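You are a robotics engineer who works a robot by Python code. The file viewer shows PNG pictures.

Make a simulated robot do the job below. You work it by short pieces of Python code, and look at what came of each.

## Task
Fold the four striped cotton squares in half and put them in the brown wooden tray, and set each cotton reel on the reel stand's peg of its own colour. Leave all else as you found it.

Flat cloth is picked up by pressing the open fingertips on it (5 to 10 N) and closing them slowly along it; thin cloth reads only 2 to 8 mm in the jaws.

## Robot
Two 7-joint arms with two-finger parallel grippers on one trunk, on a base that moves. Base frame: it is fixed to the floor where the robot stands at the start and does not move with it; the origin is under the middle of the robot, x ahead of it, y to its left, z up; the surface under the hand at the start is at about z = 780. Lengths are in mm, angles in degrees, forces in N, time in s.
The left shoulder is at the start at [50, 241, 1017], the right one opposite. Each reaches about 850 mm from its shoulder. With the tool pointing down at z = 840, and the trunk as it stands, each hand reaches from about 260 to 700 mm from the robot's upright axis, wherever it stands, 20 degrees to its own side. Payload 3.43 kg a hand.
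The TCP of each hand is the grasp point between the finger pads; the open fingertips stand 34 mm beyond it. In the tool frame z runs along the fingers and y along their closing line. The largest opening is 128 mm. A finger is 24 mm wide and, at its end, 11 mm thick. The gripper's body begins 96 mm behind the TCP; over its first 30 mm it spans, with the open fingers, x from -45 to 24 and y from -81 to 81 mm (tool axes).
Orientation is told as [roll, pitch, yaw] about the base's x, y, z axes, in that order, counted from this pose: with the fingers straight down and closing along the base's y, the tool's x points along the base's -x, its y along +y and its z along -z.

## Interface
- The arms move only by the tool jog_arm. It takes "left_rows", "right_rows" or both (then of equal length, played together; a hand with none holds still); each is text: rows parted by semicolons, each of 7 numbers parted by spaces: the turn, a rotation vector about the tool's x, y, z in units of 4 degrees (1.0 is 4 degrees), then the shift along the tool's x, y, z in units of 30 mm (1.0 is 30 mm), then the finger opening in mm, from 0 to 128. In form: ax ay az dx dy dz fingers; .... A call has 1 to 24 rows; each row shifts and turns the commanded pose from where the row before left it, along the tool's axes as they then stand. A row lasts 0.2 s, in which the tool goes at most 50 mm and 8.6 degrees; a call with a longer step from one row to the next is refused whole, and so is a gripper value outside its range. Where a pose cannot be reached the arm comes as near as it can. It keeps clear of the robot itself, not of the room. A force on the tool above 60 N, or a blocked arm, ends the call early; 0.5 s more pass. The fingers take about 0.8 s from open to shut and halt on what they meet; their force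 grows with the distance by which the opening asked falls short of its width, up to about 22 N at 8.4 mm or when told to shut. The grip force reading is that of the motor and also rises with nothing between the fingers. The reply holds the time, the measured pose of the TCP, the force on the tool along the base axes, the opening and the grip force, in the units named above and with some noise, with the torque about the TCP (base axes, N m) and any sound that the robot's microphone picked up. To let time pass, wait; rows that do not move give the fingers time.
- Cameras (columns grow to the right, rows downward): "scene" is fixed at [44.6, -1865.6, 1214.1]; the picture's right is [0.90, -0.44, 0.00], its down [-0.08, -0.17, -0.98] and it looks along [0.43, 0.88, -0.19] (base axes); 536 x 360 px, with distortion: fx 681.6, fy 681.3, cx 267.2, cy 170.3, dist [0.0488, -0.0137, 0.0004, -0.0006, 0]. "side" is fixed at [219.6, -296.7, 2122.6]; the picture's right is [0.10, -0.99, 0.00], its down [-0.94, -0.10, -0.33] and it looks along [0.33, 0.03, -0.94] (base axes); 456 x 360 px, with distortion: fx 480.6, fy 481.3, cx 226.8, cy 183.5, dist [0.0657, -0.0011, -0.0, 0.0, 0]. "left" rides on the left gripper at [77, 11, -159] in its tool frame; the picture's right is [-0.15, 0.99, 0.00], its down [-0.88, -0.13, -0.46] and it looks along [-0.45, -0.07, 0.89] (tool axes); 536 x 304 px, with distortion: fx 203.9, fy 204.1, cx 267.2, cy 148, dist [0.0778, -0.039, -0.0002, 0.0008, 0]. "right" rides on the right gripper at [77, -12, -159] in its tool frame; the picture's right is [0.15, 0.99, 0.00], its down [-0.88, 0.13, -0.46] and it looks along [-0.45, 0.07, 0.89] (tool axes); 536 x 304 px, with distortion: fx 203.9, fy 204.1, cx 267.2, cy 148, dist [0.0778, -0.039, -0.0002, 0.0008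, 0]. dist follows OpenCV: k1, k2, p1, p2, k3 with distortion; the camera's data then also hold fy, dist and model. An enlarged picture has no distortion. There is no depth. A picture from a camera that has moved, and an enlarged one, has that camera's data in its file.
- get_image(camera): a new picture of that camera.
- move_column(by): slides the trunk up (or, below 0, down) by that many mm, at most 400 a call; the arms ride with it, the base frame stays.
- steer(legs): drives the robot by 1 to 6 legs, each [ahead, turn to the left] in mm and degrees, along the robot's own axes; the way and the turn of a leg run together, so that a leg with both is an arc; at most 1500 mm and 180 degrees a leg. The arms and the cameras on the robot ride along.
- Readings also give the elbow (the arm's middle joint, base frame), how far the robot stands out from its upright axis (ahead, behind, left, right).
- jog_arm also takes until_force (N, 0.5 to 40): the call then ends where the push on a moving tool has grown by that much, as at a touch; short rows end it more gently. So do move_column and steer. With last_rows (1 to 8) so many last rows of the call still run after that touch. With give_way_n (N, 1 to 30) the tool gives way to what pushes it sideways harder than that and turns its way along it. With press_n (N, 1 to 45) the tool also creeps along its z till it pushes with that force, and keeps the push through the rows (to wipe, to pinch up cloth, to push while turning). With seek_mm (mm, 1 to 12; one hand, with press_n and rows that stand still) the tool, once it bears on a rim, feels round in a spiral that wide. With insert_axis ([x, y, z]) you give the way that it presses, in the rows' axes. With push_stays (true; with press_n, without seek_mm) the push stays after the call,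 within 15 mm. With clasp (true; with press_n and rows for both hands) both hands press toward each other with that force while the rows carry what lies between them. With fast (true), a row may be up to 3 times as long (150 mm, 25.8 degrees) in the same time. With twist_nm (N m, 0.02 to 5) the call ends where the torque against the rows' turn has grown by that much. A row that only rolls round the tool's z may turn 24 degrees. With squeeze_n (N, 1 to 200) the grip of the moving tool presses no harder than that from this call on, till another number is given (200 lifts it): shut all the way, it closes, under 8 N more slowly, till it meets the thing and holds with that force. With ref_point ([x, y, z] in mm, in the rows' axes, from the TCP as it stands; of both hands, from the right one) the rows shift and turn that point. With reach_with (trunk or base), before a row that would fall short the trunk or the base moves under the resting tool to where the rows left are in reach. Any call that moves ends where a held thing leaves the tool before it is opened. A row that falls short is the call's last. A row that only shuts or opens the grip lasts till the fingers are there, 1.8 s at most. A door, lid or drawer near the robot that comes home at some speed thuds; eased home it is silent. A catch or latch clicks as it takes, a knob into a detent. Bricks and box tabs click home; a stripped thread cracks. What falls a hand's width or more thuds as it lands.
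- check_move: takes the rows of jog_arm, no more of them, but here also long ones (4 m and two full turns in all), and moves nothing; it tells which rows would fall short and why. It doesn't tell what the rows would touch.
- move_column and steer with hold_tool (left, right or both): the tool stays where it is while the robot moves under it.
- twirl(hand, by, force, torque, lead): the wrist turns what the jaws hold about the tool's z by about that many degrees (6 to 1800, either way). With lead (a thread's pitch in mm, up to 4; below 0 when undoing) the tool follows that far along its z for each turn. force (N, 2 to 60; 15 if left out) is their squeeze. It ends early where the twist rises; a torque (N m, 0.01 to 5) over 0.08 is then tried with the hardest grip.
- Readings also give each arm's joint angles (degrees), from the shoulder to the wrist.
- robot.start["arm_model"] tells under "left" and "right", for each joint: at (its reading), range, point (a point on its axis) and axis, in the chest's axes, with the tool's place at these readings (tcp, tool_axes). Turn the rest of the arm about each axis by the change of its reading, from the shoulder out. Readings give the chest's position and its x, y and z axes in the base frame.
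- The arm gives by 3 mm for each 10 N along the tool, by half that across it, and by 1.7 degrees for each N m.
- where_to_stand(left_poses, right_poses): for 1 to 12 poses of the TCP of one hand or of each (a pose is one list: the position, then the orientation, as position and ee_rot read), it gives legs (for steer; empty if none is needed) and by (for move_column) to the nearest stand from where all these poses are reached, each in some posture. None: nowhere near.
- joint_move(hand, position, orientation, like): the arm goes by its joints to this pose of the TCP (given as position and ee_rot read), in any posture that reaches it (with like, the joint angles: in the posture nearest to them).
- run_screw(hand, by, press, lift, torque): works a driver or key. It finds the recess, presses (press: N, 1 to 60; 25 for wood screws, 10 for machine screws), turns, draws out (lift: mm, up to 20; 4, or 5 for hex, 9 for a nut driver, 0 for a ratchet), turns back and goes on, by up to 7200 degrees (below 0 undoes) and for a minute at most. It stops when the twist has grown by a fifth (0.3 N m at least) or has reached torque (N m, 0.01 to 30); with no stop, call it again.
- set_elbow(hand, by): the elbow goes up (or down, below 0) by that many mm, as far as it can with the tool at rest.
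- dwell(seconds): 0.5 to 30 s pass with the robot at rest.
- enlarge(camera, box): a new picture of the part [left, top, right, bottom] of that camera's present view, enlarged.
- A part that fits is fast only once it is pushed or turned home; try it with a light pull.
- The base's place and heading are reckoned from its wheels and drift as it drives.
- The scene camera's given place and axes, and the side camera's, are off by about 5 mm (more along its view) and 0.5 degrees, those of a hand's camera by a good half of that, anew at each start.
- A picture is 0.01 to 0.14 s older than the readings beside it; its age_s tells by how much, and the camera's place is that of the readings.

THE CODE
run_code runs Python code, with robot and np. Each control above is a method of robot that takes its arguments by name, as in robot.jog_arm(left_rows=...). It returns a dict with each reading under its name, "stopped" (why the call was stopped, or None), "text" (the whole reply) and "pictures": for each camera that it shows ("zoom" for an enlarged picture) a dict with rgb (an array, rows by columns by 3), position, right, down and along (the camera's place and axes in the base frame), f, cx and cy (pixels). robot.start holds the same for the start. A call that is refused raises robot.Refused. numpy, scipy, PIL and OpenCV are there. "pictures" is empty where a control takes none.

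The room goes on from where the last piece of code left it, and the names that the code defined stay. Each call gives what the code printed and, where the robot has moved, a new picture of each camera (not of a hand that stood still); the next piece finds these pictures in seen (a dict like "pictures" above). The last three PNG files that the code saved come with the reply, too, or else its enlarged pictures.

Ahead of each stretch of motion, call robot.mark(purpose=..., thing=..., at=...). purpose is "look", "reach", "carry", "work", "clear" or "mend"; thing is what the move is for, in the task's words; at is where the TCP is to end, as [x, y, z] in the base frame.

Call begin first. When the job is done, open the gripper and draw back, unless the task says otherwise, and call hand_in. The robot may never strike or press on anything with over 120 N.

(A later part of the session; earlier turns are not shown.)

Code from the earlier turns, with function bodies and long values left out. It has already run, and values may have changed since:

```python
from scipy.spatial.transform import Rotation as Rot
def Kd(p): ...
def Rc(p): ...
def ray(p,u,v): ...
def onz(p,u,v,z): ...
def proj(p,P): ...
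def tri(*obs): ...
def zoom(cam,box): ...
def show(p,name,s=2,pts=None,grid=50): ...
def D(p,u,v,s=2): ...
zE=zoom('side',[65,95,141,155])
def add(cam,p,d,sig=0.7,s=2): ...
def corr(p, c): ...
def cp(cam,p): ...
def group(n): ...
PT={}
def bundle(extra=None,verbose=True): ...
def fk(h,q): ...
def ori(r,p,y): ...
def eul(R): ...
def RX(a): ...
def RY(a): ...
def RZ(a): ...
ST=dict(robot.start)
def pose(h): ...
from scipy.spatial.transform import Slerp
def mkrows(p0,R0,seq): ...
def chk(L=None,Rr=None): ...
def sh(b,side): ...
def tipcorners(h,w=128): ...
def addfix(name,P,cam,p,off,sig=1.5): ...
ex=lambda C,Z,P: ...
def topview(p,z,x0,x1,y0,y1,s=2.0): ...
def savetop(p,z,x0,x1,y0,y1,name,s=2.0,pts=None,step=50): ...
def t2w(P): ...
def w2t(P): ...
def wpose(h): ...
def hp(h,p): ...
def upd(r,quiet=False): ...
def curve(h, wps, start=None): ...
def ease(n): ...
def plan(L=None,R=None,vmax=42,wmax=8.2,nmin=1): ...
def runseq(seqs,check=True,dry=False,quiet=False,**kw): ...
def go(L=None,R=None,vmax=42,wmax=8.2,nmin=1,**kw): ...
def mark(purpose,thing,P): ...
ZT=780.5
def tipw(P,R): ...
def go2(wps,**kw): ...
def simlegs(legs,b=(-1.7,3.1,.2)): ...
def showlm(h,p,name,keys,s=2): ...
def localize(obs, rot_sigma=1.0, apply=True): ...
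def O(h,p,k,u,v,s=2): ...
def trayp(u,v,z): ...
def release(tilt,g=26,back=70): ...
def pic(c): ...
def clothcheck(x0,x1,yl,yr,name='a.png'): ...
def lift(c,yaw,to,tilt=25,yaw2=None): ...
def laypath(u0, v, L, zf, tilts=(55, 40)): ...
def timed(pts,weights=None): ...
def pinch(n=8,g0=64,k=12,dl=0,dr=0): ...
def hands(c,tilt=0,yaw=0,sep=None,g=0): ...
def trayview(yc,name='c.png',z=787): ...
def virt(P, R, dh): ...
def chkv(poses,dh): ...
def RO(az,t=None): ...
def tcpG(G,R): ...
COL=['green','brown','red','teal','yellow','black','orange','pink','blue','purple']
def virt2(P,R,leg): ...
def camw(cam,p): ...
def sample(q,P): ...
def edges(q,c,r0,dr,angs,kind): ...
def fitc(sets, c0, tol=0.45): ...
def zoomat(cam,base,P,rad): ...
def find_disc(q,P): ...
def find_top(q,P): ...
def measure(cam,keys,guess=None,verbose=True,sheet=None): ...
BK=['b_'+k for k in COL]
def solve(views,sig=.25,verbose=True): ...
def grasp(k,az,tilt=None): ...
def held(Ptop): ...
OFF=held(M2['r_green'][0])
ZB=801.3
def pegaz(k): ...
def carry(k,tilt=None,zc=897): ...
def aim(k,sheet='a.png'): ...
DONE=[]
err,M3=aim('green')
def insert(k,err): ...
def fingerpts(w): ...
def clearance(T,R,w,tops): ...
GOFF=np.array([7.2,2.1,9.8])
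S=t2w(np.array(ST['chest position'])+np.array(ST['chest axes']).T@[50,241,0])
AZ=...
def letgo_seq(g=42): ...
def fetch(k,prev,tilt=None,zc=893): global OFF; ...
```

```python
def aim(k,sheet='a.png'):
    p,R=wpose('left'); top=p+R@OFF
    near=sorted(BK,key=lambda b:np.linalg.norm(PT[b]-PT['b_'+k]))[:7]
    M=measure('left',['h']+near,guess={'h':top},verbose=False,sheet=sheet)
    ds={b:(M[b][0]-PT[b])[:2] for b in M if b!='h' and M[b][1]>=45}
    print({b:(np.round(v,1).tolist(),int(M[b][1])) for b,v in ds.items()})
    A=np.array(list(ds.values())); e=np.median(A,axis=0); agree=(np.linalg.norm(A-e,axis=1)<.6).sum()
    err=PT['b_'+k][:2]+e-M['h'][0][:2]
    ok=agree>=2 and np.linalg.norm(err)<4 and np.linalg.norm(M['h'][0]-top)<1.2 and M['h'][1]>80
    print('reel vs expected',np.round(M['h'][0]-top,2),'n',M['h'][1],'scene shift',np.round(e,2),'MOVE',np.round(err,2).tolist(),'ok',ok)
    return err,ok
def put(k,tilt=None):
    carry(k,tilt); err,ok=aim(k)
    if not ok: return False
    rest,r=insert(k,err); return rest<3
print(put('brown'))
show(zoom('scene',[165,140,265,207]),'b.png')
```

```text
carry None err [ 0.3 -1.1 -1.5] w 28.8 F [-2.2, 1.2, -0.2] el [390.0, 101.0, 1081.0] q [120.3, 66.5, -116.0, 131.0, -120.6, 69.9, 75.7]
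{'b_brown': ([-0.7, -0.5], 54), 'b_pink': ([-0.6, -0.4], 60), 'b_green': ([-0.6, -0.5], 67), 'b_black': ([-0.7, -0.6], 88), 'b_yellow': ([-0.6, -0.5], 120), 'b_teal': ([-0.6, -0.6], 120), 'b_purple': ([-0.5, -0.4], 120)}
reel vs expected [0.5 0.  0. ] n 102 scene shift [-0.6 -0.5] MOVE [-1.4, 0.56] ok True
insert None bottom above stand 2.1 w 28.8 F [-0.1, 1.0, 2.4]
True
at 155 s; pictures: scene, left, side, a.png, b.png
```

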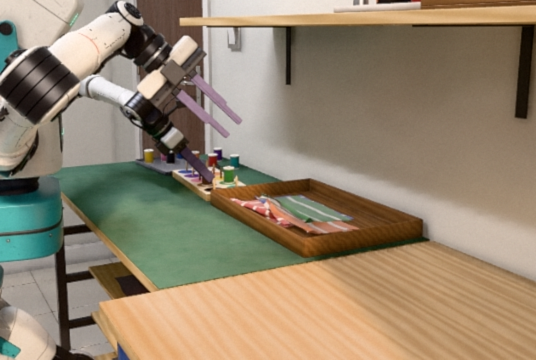

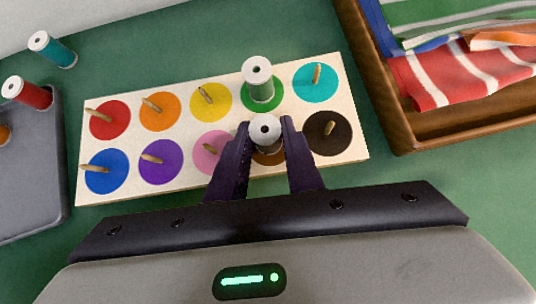

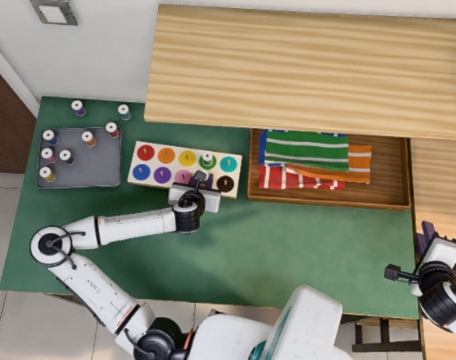

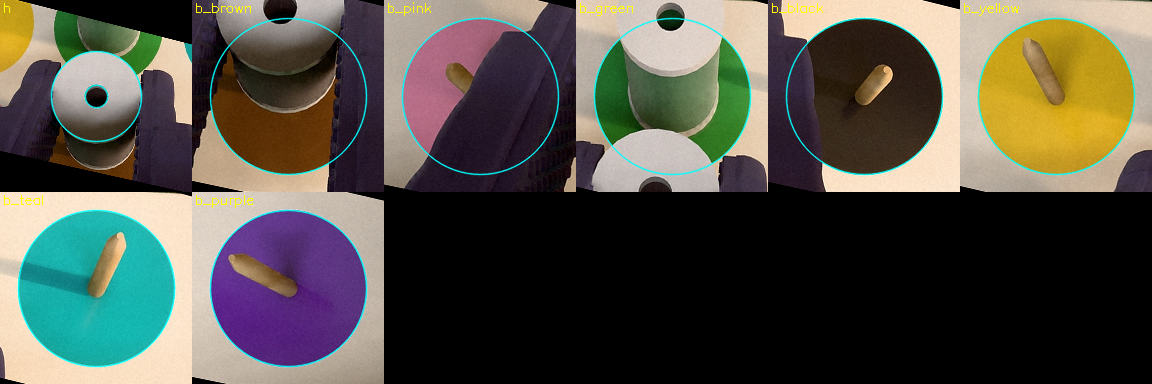

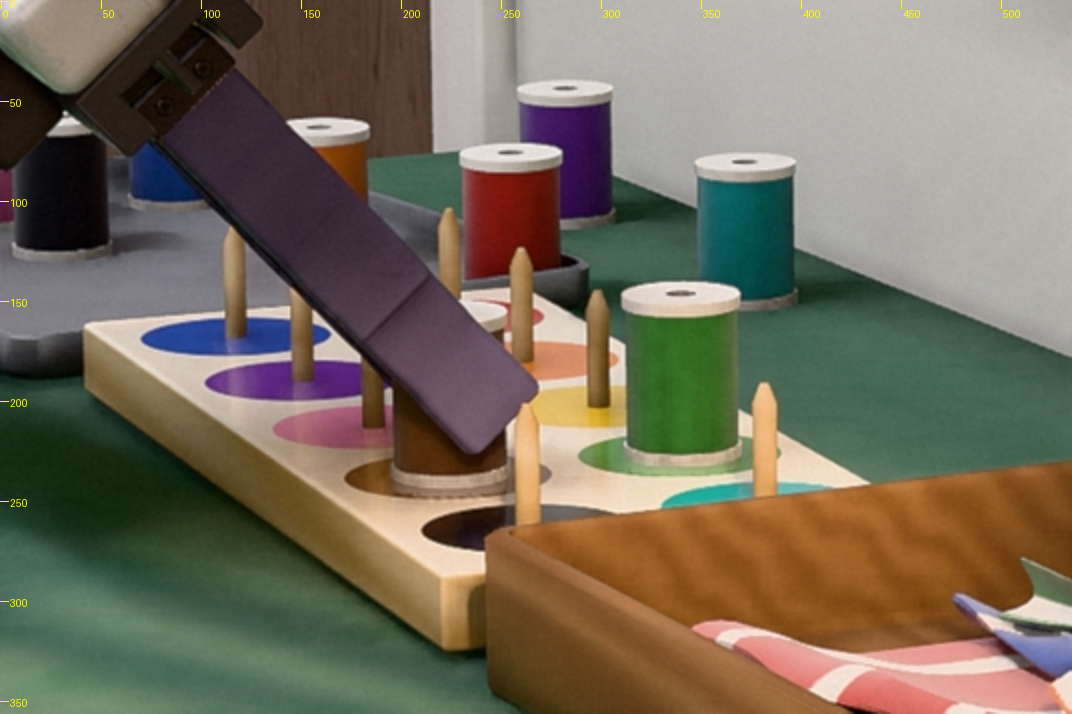

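```python
def insert(k,err):
    p,R=wpose('left'); top=p+R@OFF; dz=top[2]-(ZB+40.9); e=np.r_[err,0]
    seq=[(p+e+[0,0,-2],R,24)]+[(p+e+[0,0,-z],R,24) for z in np.linspace(2,dz,8)[1:]]
    mark('carry',k+' cotton reel',seq[-1][0]); r=runseq({'left':seq},quiet=True,until_force=6)
    p2,R2=wpose('left'); rest=(p2+R2@OFF)[2]-40-ZB
    print('insert',r['stopped'],'bottom above stand %.1f'%rest,'w',r['left_width'],'F',r['left_force'])
    return rest,r
def cycle(k,prev,tilt=None):
    r=fetch(k,prev,tilt)
    if r['stopped'] or not 26<r['left_width']<31 or np.linalg.norm(OFF-GOFF)>4: print('STOP after fetch'); return
    print('placed',put(k,tilt)); show(zoom('scene',[160,135,270,209]),'b.png')
cycle('red','brown')
```

```text
fetch red stopped None err [-0.6  0.2 -0.2] w 28.7 10.7 F [-0.2, -0.2, -0.2] el [359.0, 125.0, 1043.0] q [111.5, 75.6, -119.3, 86.9, -116.9, 51.9, 53.0]
in hand [ 7.9  2.3 10.1] moved [0.2 0.2 0. ] n 103
carry None err [0.5 0.1 0.7] w 28.8 F [0.8, 0.1, 0.4] el [329.0, 138.0, 1041.0] q [121.2, 81.5, -116.7, 110.4, -116.5, 64.4, 52.8]
{'b_red': ([-0.2, -0.5], 52), 'b_orange': ([-0.1, -0.4], 78), 'b_blue': ([-0.1, -0.3], 58), 'b_yellow': ([-0.2, -0.6], 120), 'b_green': ([-0.2, -0.7], 96)}
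reel vs expected [ 0.2 -0.1  0. ] n 105 scene shift [-0.2 -0.5] MOVE [-0.88, -0.45] ok True
insert None bottom above stand 2.0 w 28.7 F [0.0, 0.7, 3.1]
placed True
at 165 s; pictures: scene, left, side, a.png, b.png
```

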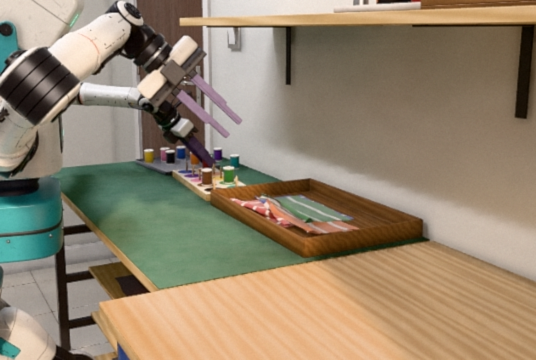

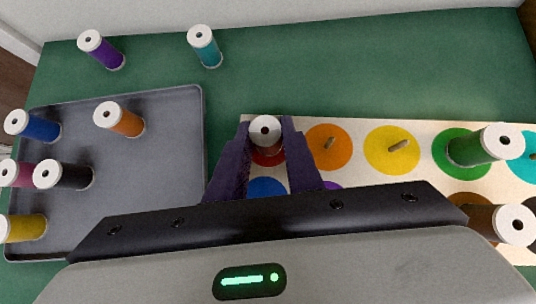

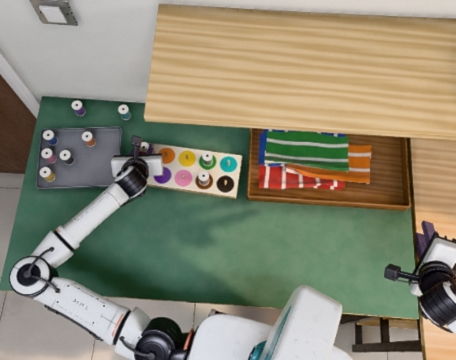

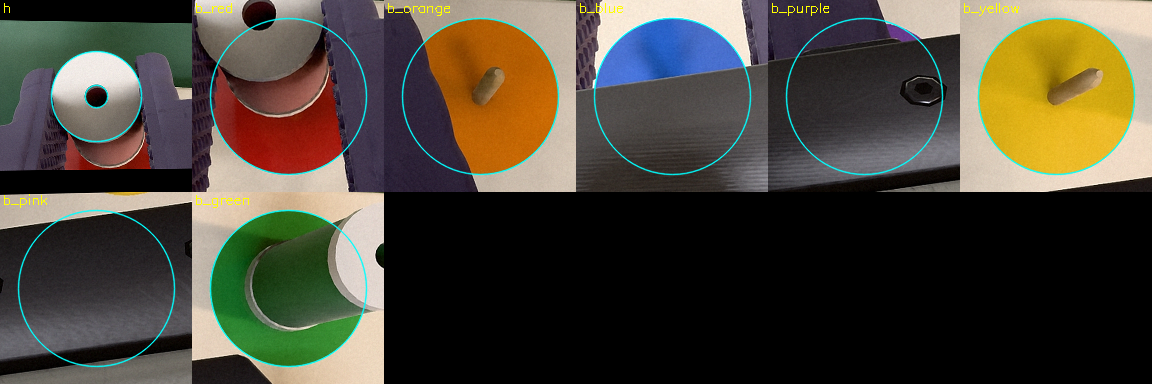

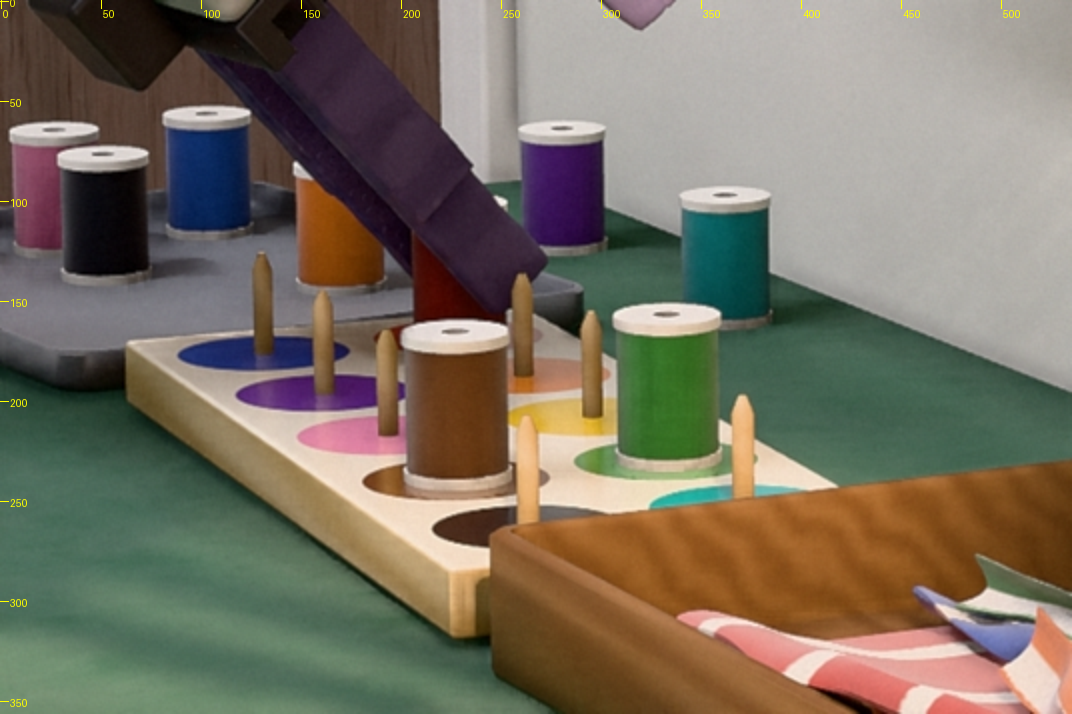

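```python
cycle('teal','red')
```

```text
fetch teal stopped None err [-0.2  0.4 -0. ] w 28.7 11.3 F [-0.2, 0.2, -0.9] el [415.0, 86.9, 1052.0] q [106.2, 63.1, -119.1, 70.1, -105.7, 44.0, 43.0]
in hand [ 7.4  2.3 10. ] moved [0.2 0.3 0. ] n 105
carry None err [ 1.5 -0.5  0.8] w 28.7 F [-0.6, 0.7, 0.7] el [442.0, 49.0, 1101.0] q [116.4, 52.5, -114.7, 115.4, -116.7, 61.1, 70.8]
{'b_teal': ([-0.8, -0.6], 75), 'b_black': ([-0.8, -0.5], 46), 'b_yellow': ([-0.7, -0.3], 120), 'b_orange': ([-0.6, -0.3], 106)}
reel vs expected [0.3 0.  0. ] n 104 scene shift [-0.7 -0.4] MOVE [-2.56, -0.02] ok True
insert None bottom above stand 1.9 w 28.7 F [-0.4, 0.5, 2.9]
placed True
at 176 s; pictures: scene, left, side, a.png, b.png
```

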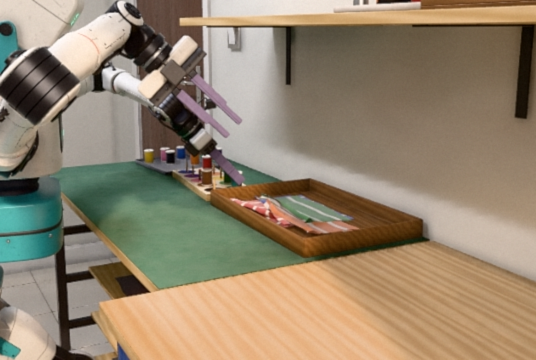

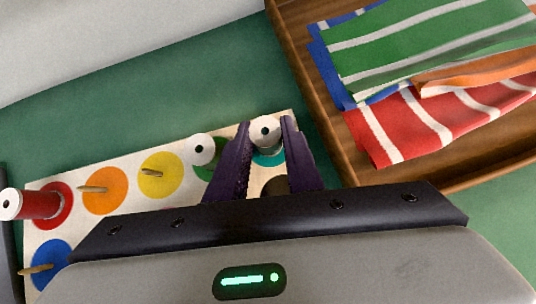

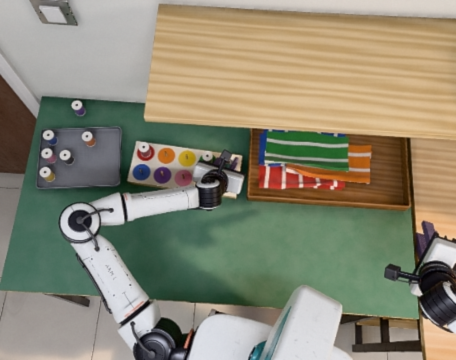

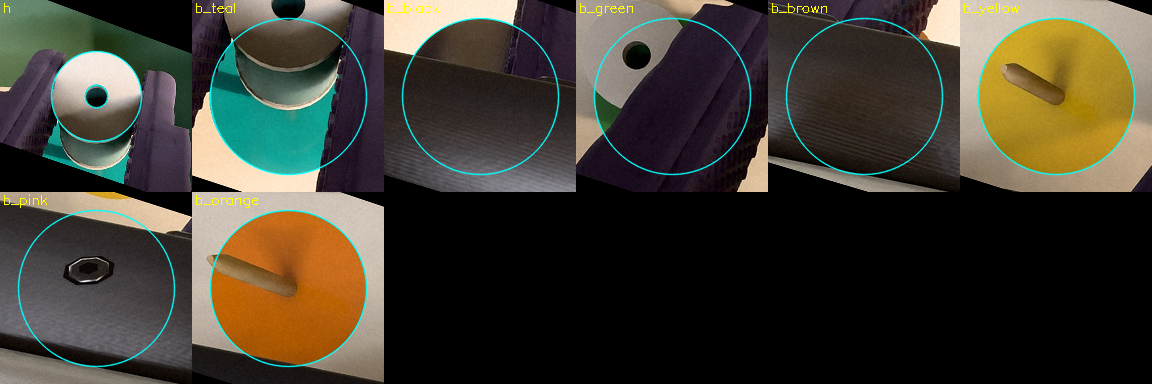

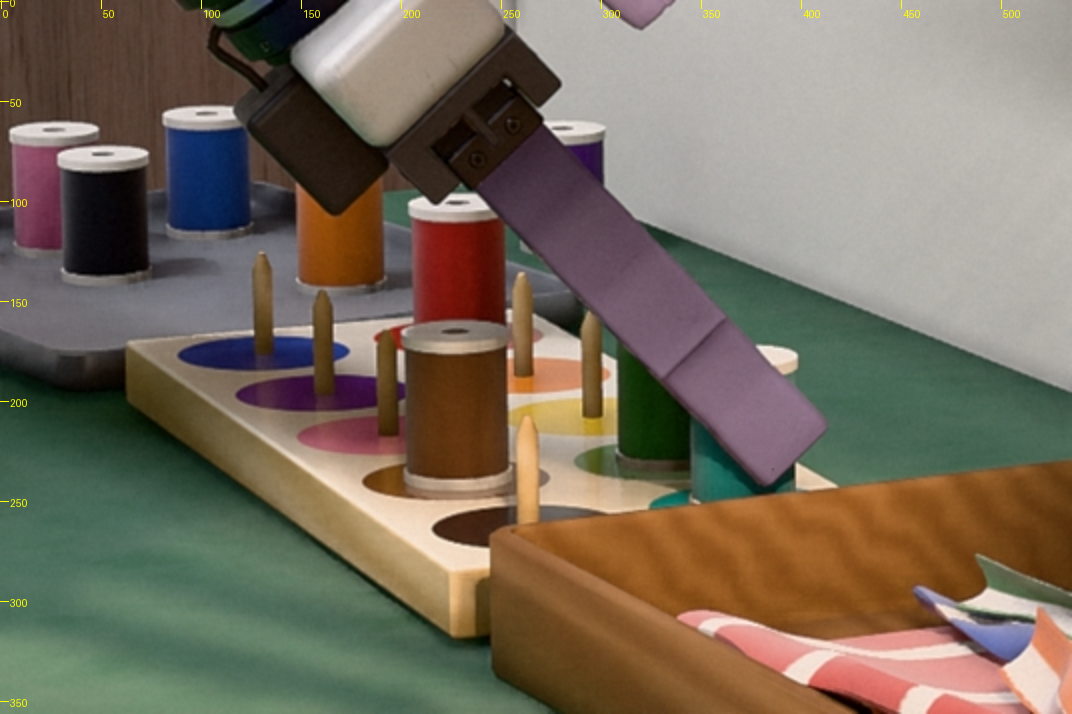

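```python
cycle('yellow','teal')
```

```text
fetch yellow stopped None err [-0.1  0.6  1. ] w 28.1 10.2 F [1.1, -0.3, 0.0] el [200.0, 151.0, 950.0] q [128.5, 111.4, -116.3, 95.6, -118.1, 62.3, 23.7]
in hand [ 6.6  2.4 10.7] moved [0.2 0.5 0. ] n 100
carry None err [-0.2 -0.6 -0.9] w 28.1 F [-0.9, 0.7, -0.5] el [389.0, 101.0, 1082.0] q [121.3, 66.5, -119.5, 116.7, -118.4, 65.3, 69.0]
{'b_yellow': ([-0.4, -0.5], 48), 'b_green': ([-0.4, -0.6], 55), 'b_pink': ([-0.3, -0.5], 49), 'b_orange': ([-0.3, -0.5], 62), 'b_teal': ([-0.4, -0.6], 96)}
reel vs expected [ 0.4 -0.1  0. ] n 104 scene shift [-0.4 -0.5] MOVE [-0.6, 0.15] ok True
insert None bottom above stand 2.1 w 28.1 F [-0.9, 0.6, 1.8]
placed True
at 188 s; pictures: scene, left, side, a.png, b.png
```

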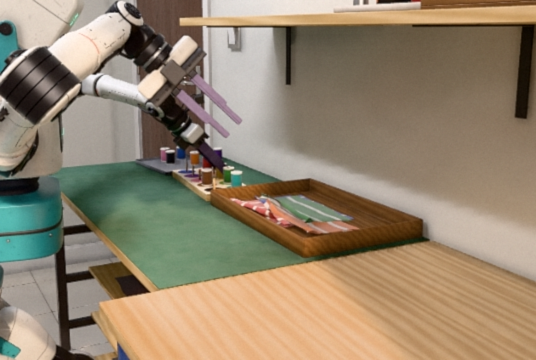

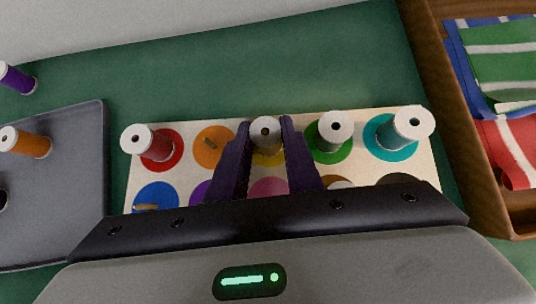

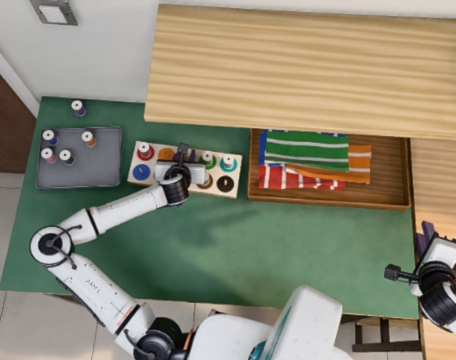

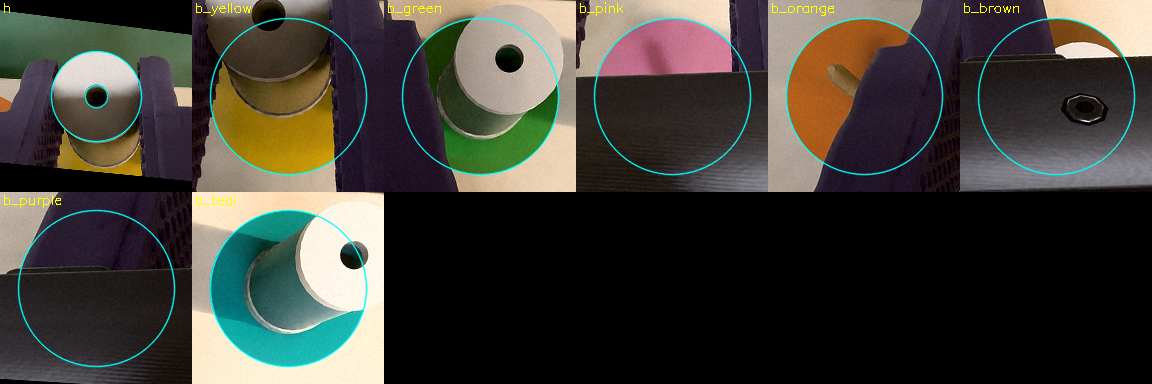

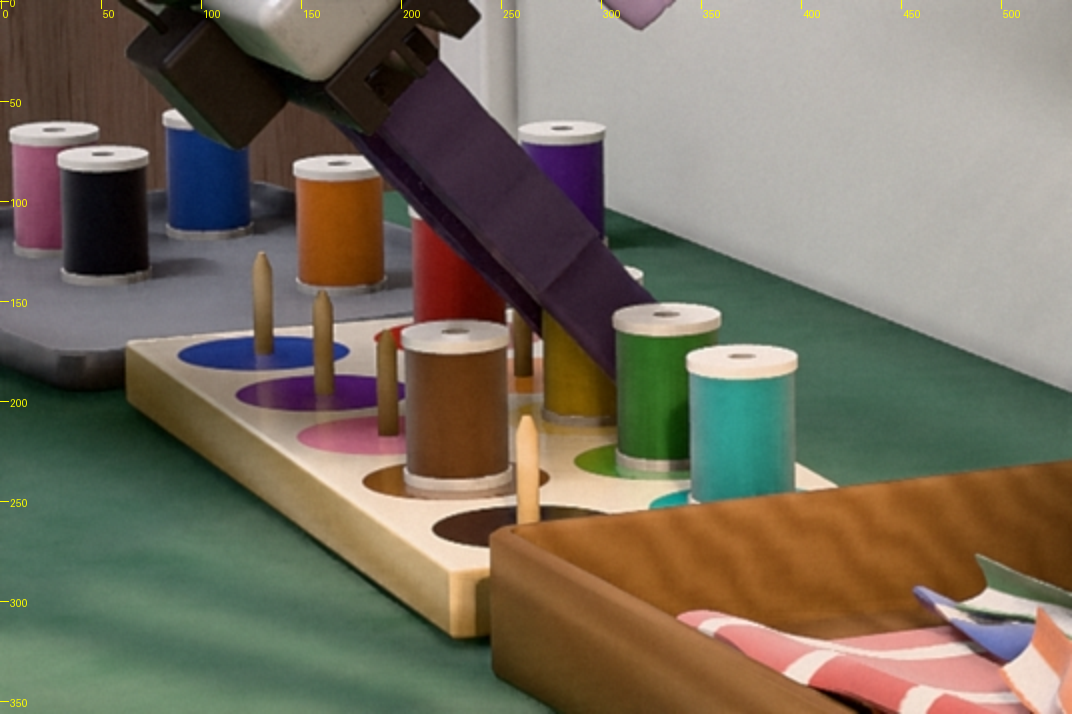

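```python
rem=['black','orange','pink','blue','purple']
for k in('black','pink'):
    P=PT['r_'+k]
    print(k,[(az,round(clearance(P-RO(az)@GOFF,RO(az),40,[PT['r_'+c] for c in rem if c!=k]),1)) for az in(-30,-20,-10,0,10,20,30,40,50,60)])
```

```text
black [(-30, np.float64(-6.2)), (-20, np.float64(-2.9)), (-10, np.float64(0.9)), (0, np.float64(5.0)), (10, np.float64(5.3)), (20, np.float64(3.0)), (30, np.float64(0.4)), (40, np.float64(1.4)), (50, np.float64(5.4)), (60, np.float64(10.5))]
pink [(-30, np.float64(0.4)), (-20, np.float64(2.7)), (-10, np.float64(5.1)), (0, np.float64(5.5)), (10, np.float64(1.5)), (20, np.float64(-2.3)), (30, np.float64(-6.1)), (40, np.float64(-4.2)), (50, np.float64(-0.8)), (60, np.float64(1.6))]
at 188 s; pictures: none, as the robot has not moved
```

```python
def fetch(k,prev,tilt=None,zc=893):
    az,g=AZ[k]; p,R0_=wpose('left'); R=RO(az,tilt); top0=p+R0_@GOFF; top1=PT['r_'+k].copy()
    d=top1-top0; d[2]=0; D_=np.linalg.norm(d); u=d/D_; back0=-R0_[:,2]*[1,1,0]; back1=-R[:,2]*[1,1,0]
    Rm=Slerp([0,1],Rot.from_matrix([R0_,R])); tight=g<41
    tops=[top0+[0,0,36]+9*back0,np.r_[(top0+u*30+12*back0)[:2],zc+2],np.r_[(top1-u*min(45,.3*D_)+15*back1)[:2],zc-2],top1+[0,0,44 if tight else 38]+11*back1,top1+[0,0,14]+3*back1,top1]
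    fr=[0,.1,.88,1,1,1]; seg=np.linalg.norm(np.diff(np.array([top0]+tops),axis=0),axis=1)*np.array([1.6,1.4,1,1.6,2.8 if tight else 2,3]); ts=np.cumsum(seg)/seg.sum(); ts[-1]=1
    w=[(t,tp-Rm(f).as_matrix()@GOFF,Rm(f).as_matrix(),g) for t,tp,f in zip(ts,tops,fr)]
    mark('clear',prev+' cotton reel',p); runseq({'left':[(p,R0_,33),(p,R0_,g),(p,R0_,g)]},quiet=True,check=False)
    DONE.append(prev)
    s=plan(L=w,vmax=44); T=w[-1][1]
    s['left']+=[(T,R,g),(T,R,24),(T,R,24),(T,R,24)]
    mark('reach',k+' cotton reel',T); r=runseq(s,quiet=True); p,Q=wpose('left')
    print('fetch',k,'stopped',r['stopped'],'err',p-T,'w',r['left_width'],r['left_grasp_force'],'F',r['left_force'],'el',r['left_elbow'],'q',r['left_joint angles'])
    M=measure('left',['h'],guess={'h':p+Q@GOFF},verbose=False); global OFF
    P=onz(hp('left',M['h'][2]),*M['h'][3],PT['r_'+k][2]); OFF=held(P); print('in hand',OFF,'moved',P-PT['r_'+k],'n',M['h'][1])
    return r
AZ.update({'black':(5,39),'orange':(22,42),'pink':(22,42),'blue':(28,42),'purple':(28,42)})
cycle('black','yellow')
_=measure('side',['r_pink','r_blue','r_orange','r_purple'])
```

```text
fetch black stopped None err [-0.2 -0.2 -0.8] w 29.1 13.0 F [-0.9, 0.4, 0.1] el [239.0, 156.0, 980.0] q [127.0, 102.2, -121.2, 85.3, -97.4, 52.2, -0.2]
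in hand [7.8 2.5 9.3] moved [-0.  -0.5  0. ] n 105
carry None err [ 1.2 -0.3  0.4] w 29.1 F [-1.8, 1.6, -0.2] el [422.0, 69.0, 1104.0] q [120.5, 57.3, -116.4, 128.8, -118.6, 65.6, 77.4]
{'b_black': ([-1.1, -0.6], 61), 'b_teal': ([-1.0, -0.7], 64), 'b_green': ([-1.0, -0.5], 94), 'b_pink': ([-1.0, -0.6], 120), 'b_yellow': ([-1.0, -0.6], 96), 'b_purple': ([-0.9, -0.7], 101)}
reel vs expected [0.  0.2 0. ] n 103 scene shift [-1.  -0.6] MOVE [-2.18, -0.43] ok True
insert None bottom above stand 1.9 w 29.1 F [-1.1, 0.3, 3.5]
placed True
r_pink [714.7 271.5 825.3] d [-0.  0.] n 105 dr 0.03 sd 0.07
r_blue [772.1 279.4 825.2] d [0. 0.] n 105 dr 0.03 sd 0.09
r_orange [779.7 167.6 825.2] d [0. 0.] n 105 dr 0.02 sd 0.08
r_purple [879.8 219.  821.2] d [0. 0.] n 105 dr 0.05 sd 0.10
at 200 s; pictures: scene, left, side, a.png, b.png
```

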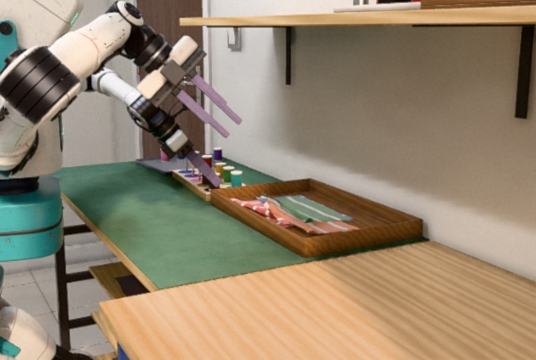

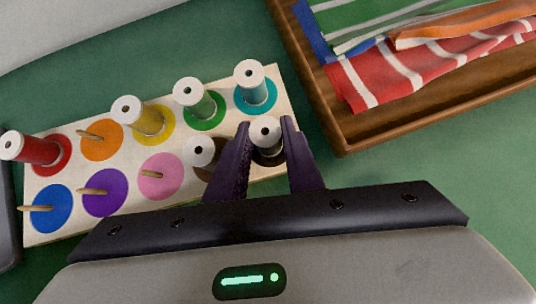

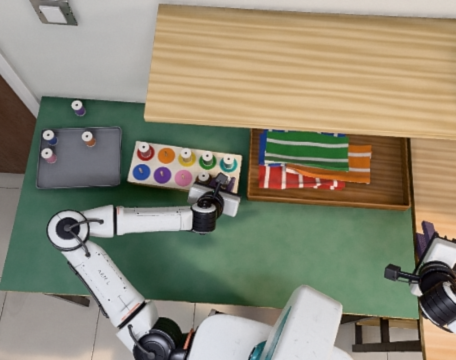

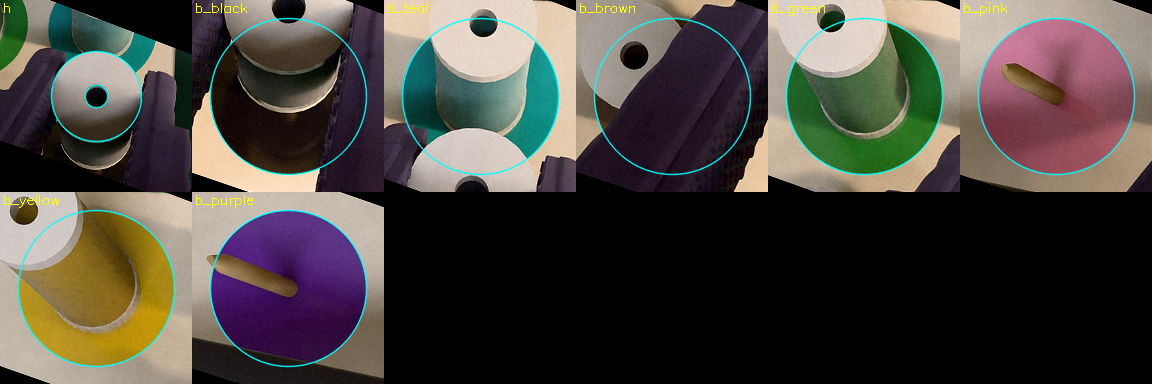

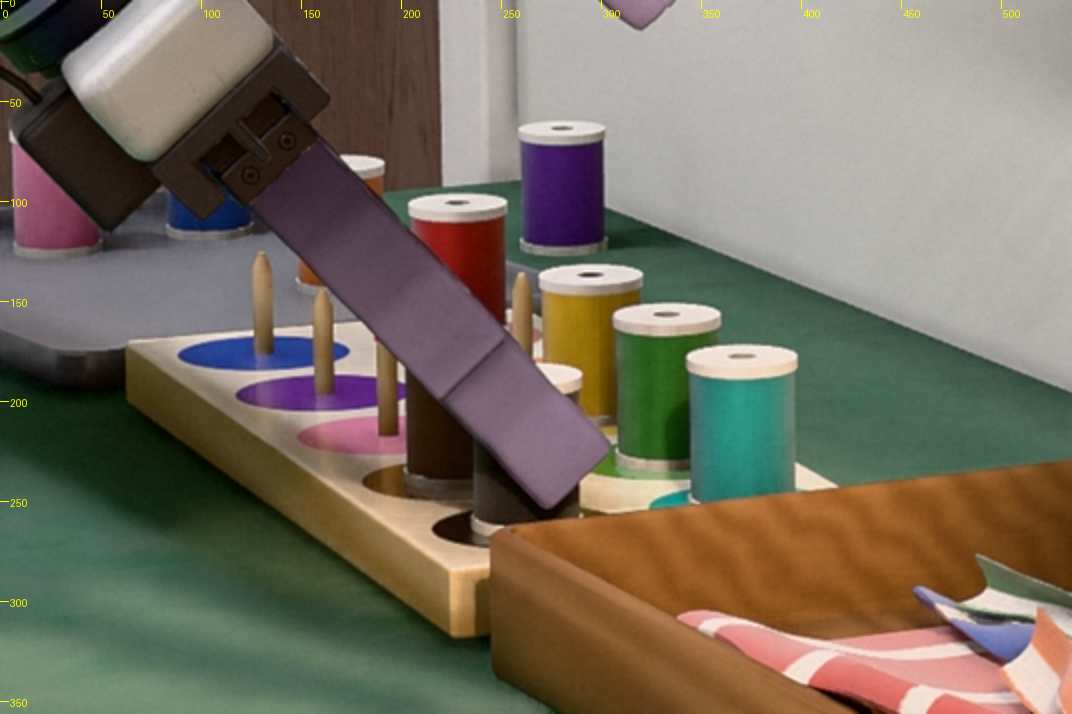

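```python
cycle('orange','black')
```

```text
fetch orange stopped None err [-1.2  0.1  0. ] w 28.1 10.8 F [0.6, -0.4, -0.5] el [313.0, 144.0, 1025.0] q [110.2, 85.5, -114.7, 87.9, -116.7, 52.1, 44.6]
in hand [ 8.5  2.2 11. ] moved [0.5 0.7 0. ] n 105
carry None err [ 0.6 -0.1  1.8] w 28.1 F [-0.1, 0.6, 0.3] el [363.0, 122.0, 1053.0] q [113.9, 74.4, -110.0, 115.0, -120.3, 69.3, 64.9]
{'b_orange': ([-0.1, -0.2], 56), 'b_yellow': ([-0.2, -0.4], 52), 'b_purple': ([-0.2, -0.2], 62), 'b_green': ([-0.2, -0.5], 97)}
reel vs expected [-0.  -0.1  0. ] n 104 scene shift [-0.2 -0.3] MOVE [-0.73, -0.25] ok True
insert None bottom above stand 1.9 w 28.1 F [0.3, 0.9, 1.0]
placed True
at 211 s; pictures: scene, left, side, a.png, b.png
```

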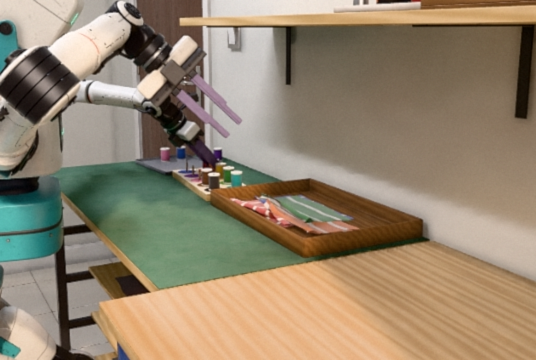

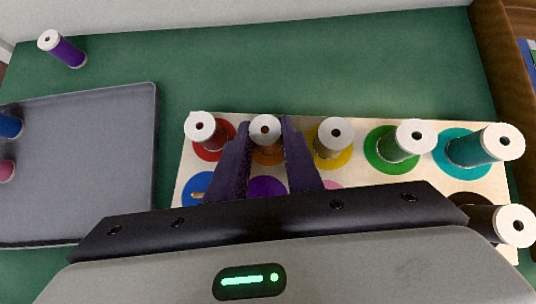

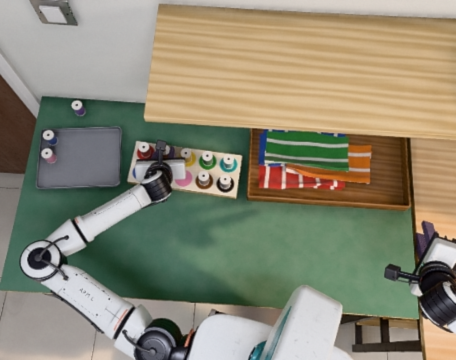

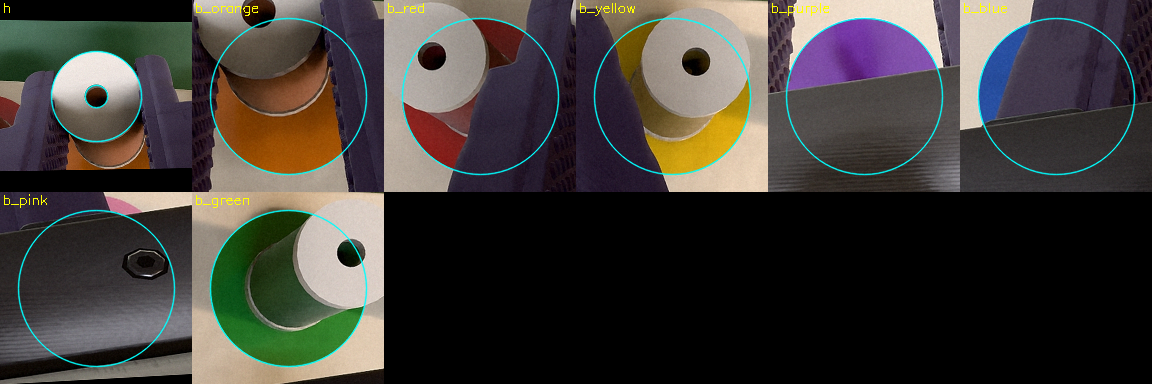

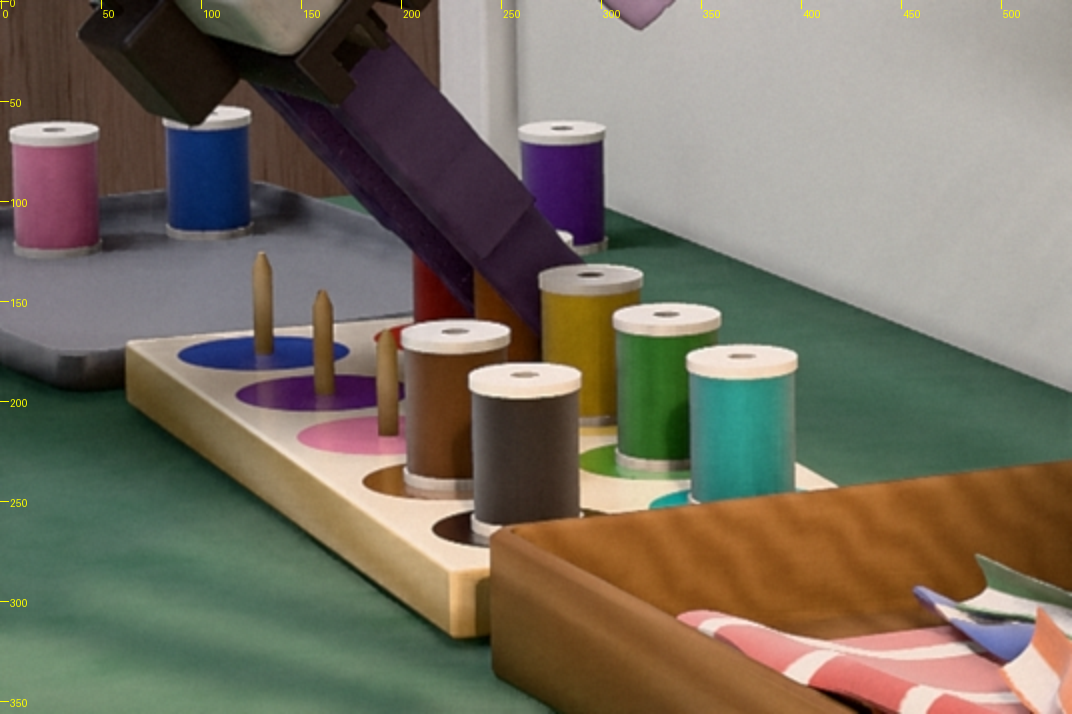

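```python
cycle('pink','orange')
```

```text
fetch pink stopped None err [ 1.1 -0.   1.4] w 28.4 10.9 F [-0.6, -0.9, -0.6] el [251.0, 157.0, 1001.0] q [114.0, 98.3, -112.5, 82.1, -107.7, 50.7, 21.0]
in hand [ 5.8  2.2 10.5] moved [ 0.6 -0.3  0. ] n 102
carry None err [0.3 0.5 1. ] w 28.4 F [-0.4, 1.3, -0.6] el [358.0, 124.0, 1053.0] q [115.5, 75.5, -108.9, 129.8, -120.6, 74.7, 71.6]
{'b_pink': ([-0.6, -0.4], 49), 'b_brown': ([-0.6, -0.4], 52), 'b_purple': ([-0.4, -0.3], 62), 'b_yellow': ([-0.4, -0.3], 64), 'b_green': ([-0.5, -0.5], 92), 'b_orange': ([-0.5, -0.4], 93), 'b_black': ([-0.6, -0.4], 96)}
reel vs expected [ 0.2 -0.1  0. ] n 105 scene shift [-0.5 -0.4] MOVE [-0.95, -0.8] ok True
insert None bottom above stand 2.0 w 28.4 F [-0.9, 0.6, 2.4]
placed True
at 222 s; pictures: scene, left, side, a.png, b.png
```

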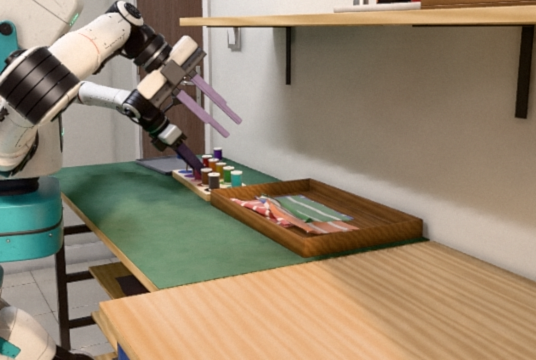

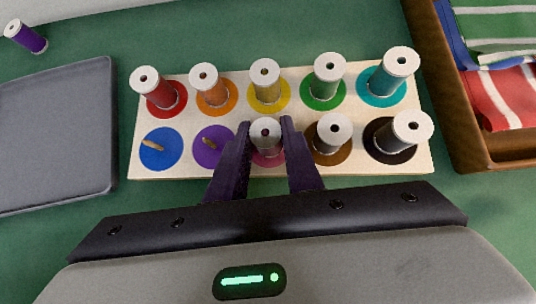

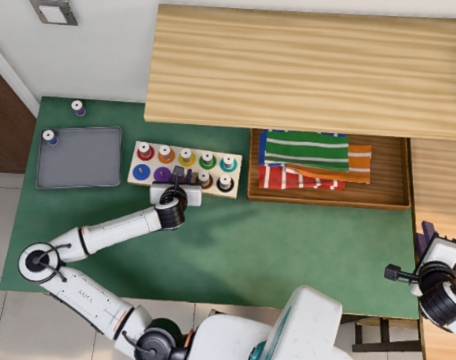

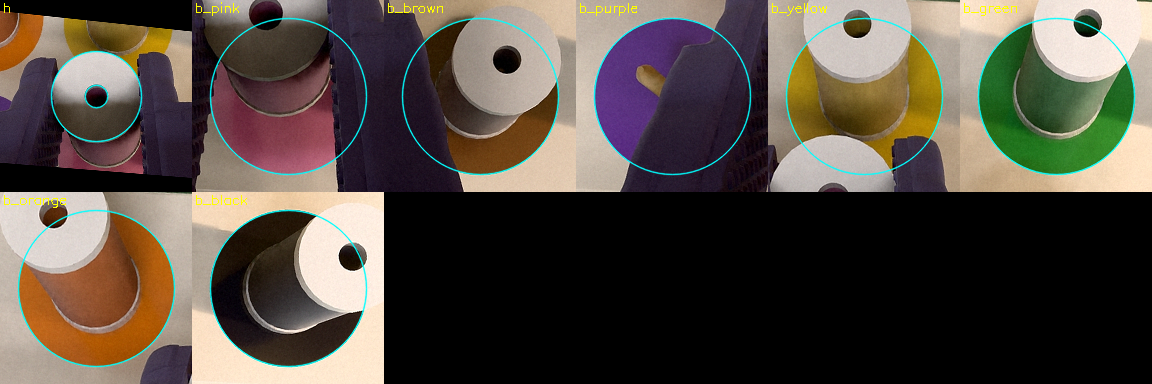

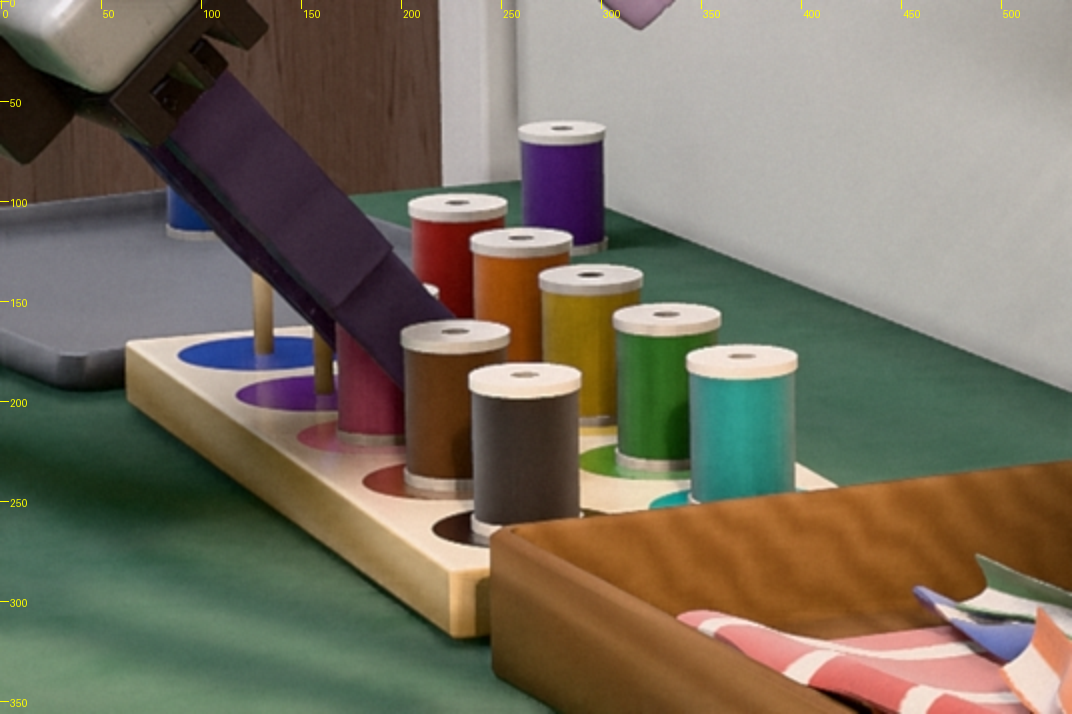

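```python
cycle('blue','pink')
```

```text
fetch blue stopped None err [ 1.  -0.3  0.2] w 28.1 10.6 F [0.2, -0.1, -0.2] el [318.0, 143.0, 1026.0] q [107.3, 84.6, -112.8, 68.1, -105.2, 47.1, 29.0]
in hand [ 7.2  2.3 10. ] moved [ 1.2 -0.4  0. ] n 104
carry None err [ 0.2 -0.6 -1.4] w 28.1 F [0.0, 1.4, -0.2] el [280.0, 153.0, 1015.0] q [108.9, 92.2, -100.6, 123.6, -119.0, 70.8, 53.5]
{'b_blue': ([-0.1, -0.1], 50), 'b_purple': ([0.0, -0.2], 79), 'b_red': ([0.0, -0.2], 63), 'b_orange': ([-0.0, -0.2], 93), 'b_pink': ([-0.1, -0.3], 96), 'b_yellow': ([-0.0, -0.2], 95), 'b_brown': ([-0.1, -0.4], 93)}
reel vs expected [0.4 0.1 0. ] n 104 scene shift [-0.  -0.2] MOVE [-0.62, 0.16] ok True
insert None bottom above stand 1.6 w 28.1 F [-0.9, 1.4, 0.9]
placed True
at 234 s; pictures: scene, left, side, a.png, b.png
```

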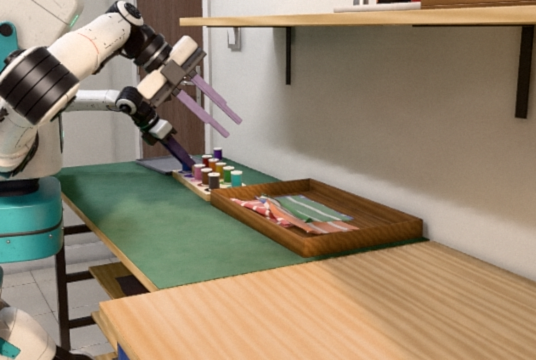

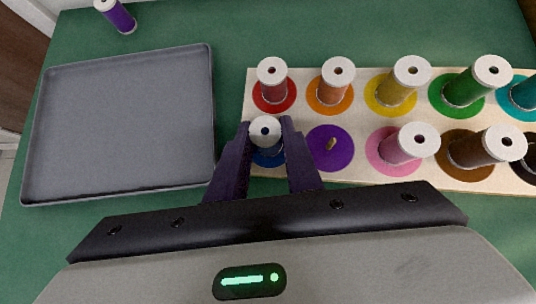

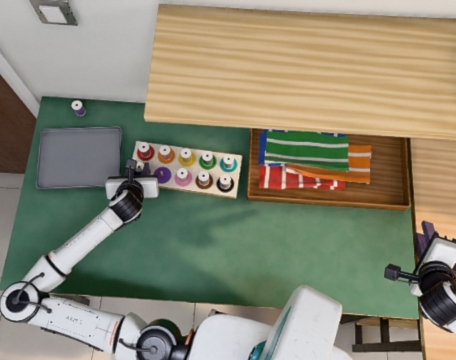

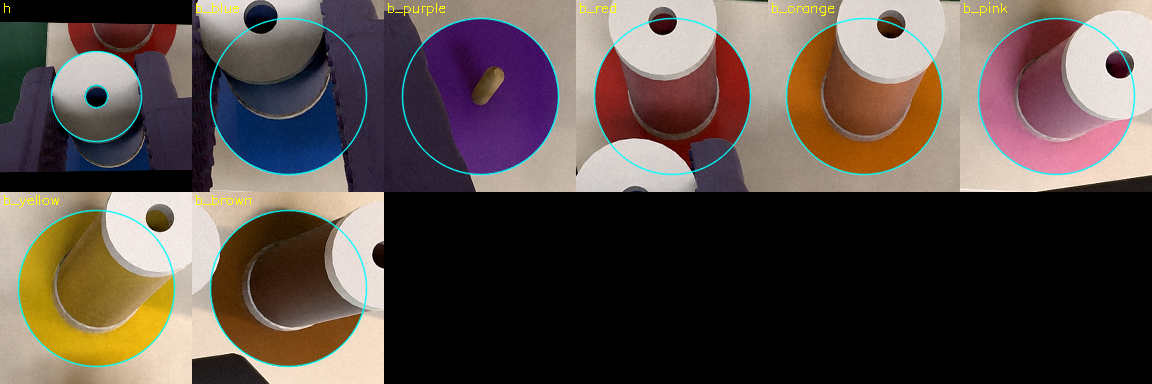

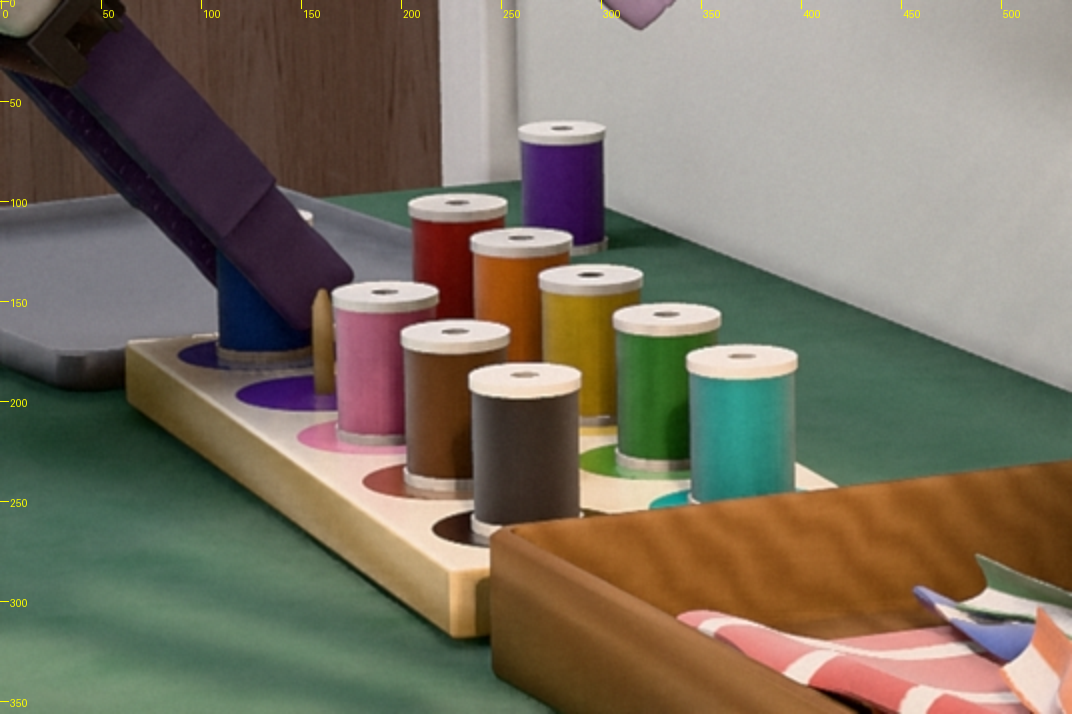

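```python
AZ['purple']=(21,42); R=RO(21); T=PT['r_purple']-R@GOFF
print('farthest fingertip x',(fingerpts(42)@R.T+T)[:,0].max(),'table edge',onz(cp('side',zE),143/2,40/2,ZT))
t=chk([(T+[-10,-5,50],R,42),(T,R,42)]); print(t)
if 'every row' in t: cycle('purple','blue')
```

```text
farthest fingertip x 909.8919434286552 table edge [923.9 239.7 780.5]
every row is in reach
fetch purple stopped None err [ 0.6 -0.9  0.3] w 29.0 13.5 F [0.1, -0.8, -1.1] el [421.0, 85.0, 1019.0] q [92.3, 63.0, -99.3, 43.4, -94.6, 44.9, 15.5]
in hand [ 7.2  2.4 10.3] moved [ 1. -1.  0.] n 104
carry None err [-0.5 -0.2 -0.6] w 29.0 F [0.8, 0.0, 0.1] el [321.0, 142.0, 1029.0] q [103.6, 84.1, -96.5, 128.4, -122.4, 75.7, 65.7]
{'b_purple': ([-0.4, -0.1], 56), 'b_pink': ([-0.3, -0.3], 50), 'b_orange': ([-0.2, -0.1], 60), 'b_red': ([-0.3, -0.2], 95), 'b_yellow': ([-0.3, -0.1], 96), 'b_brown': ([-0.3, -0.3], 96)}
reel vs expected [-0.1  0.1  0. ] n 105 scene shift [-0.3 -0.1] MOVE [0.26, -0.12] ok True
insert None bottom above stand 1.9 w 29.0 F [0.0, -0.2, 1.0]
placed True
at 246 s; pictures: scene, left, side, a.png, b.png
```

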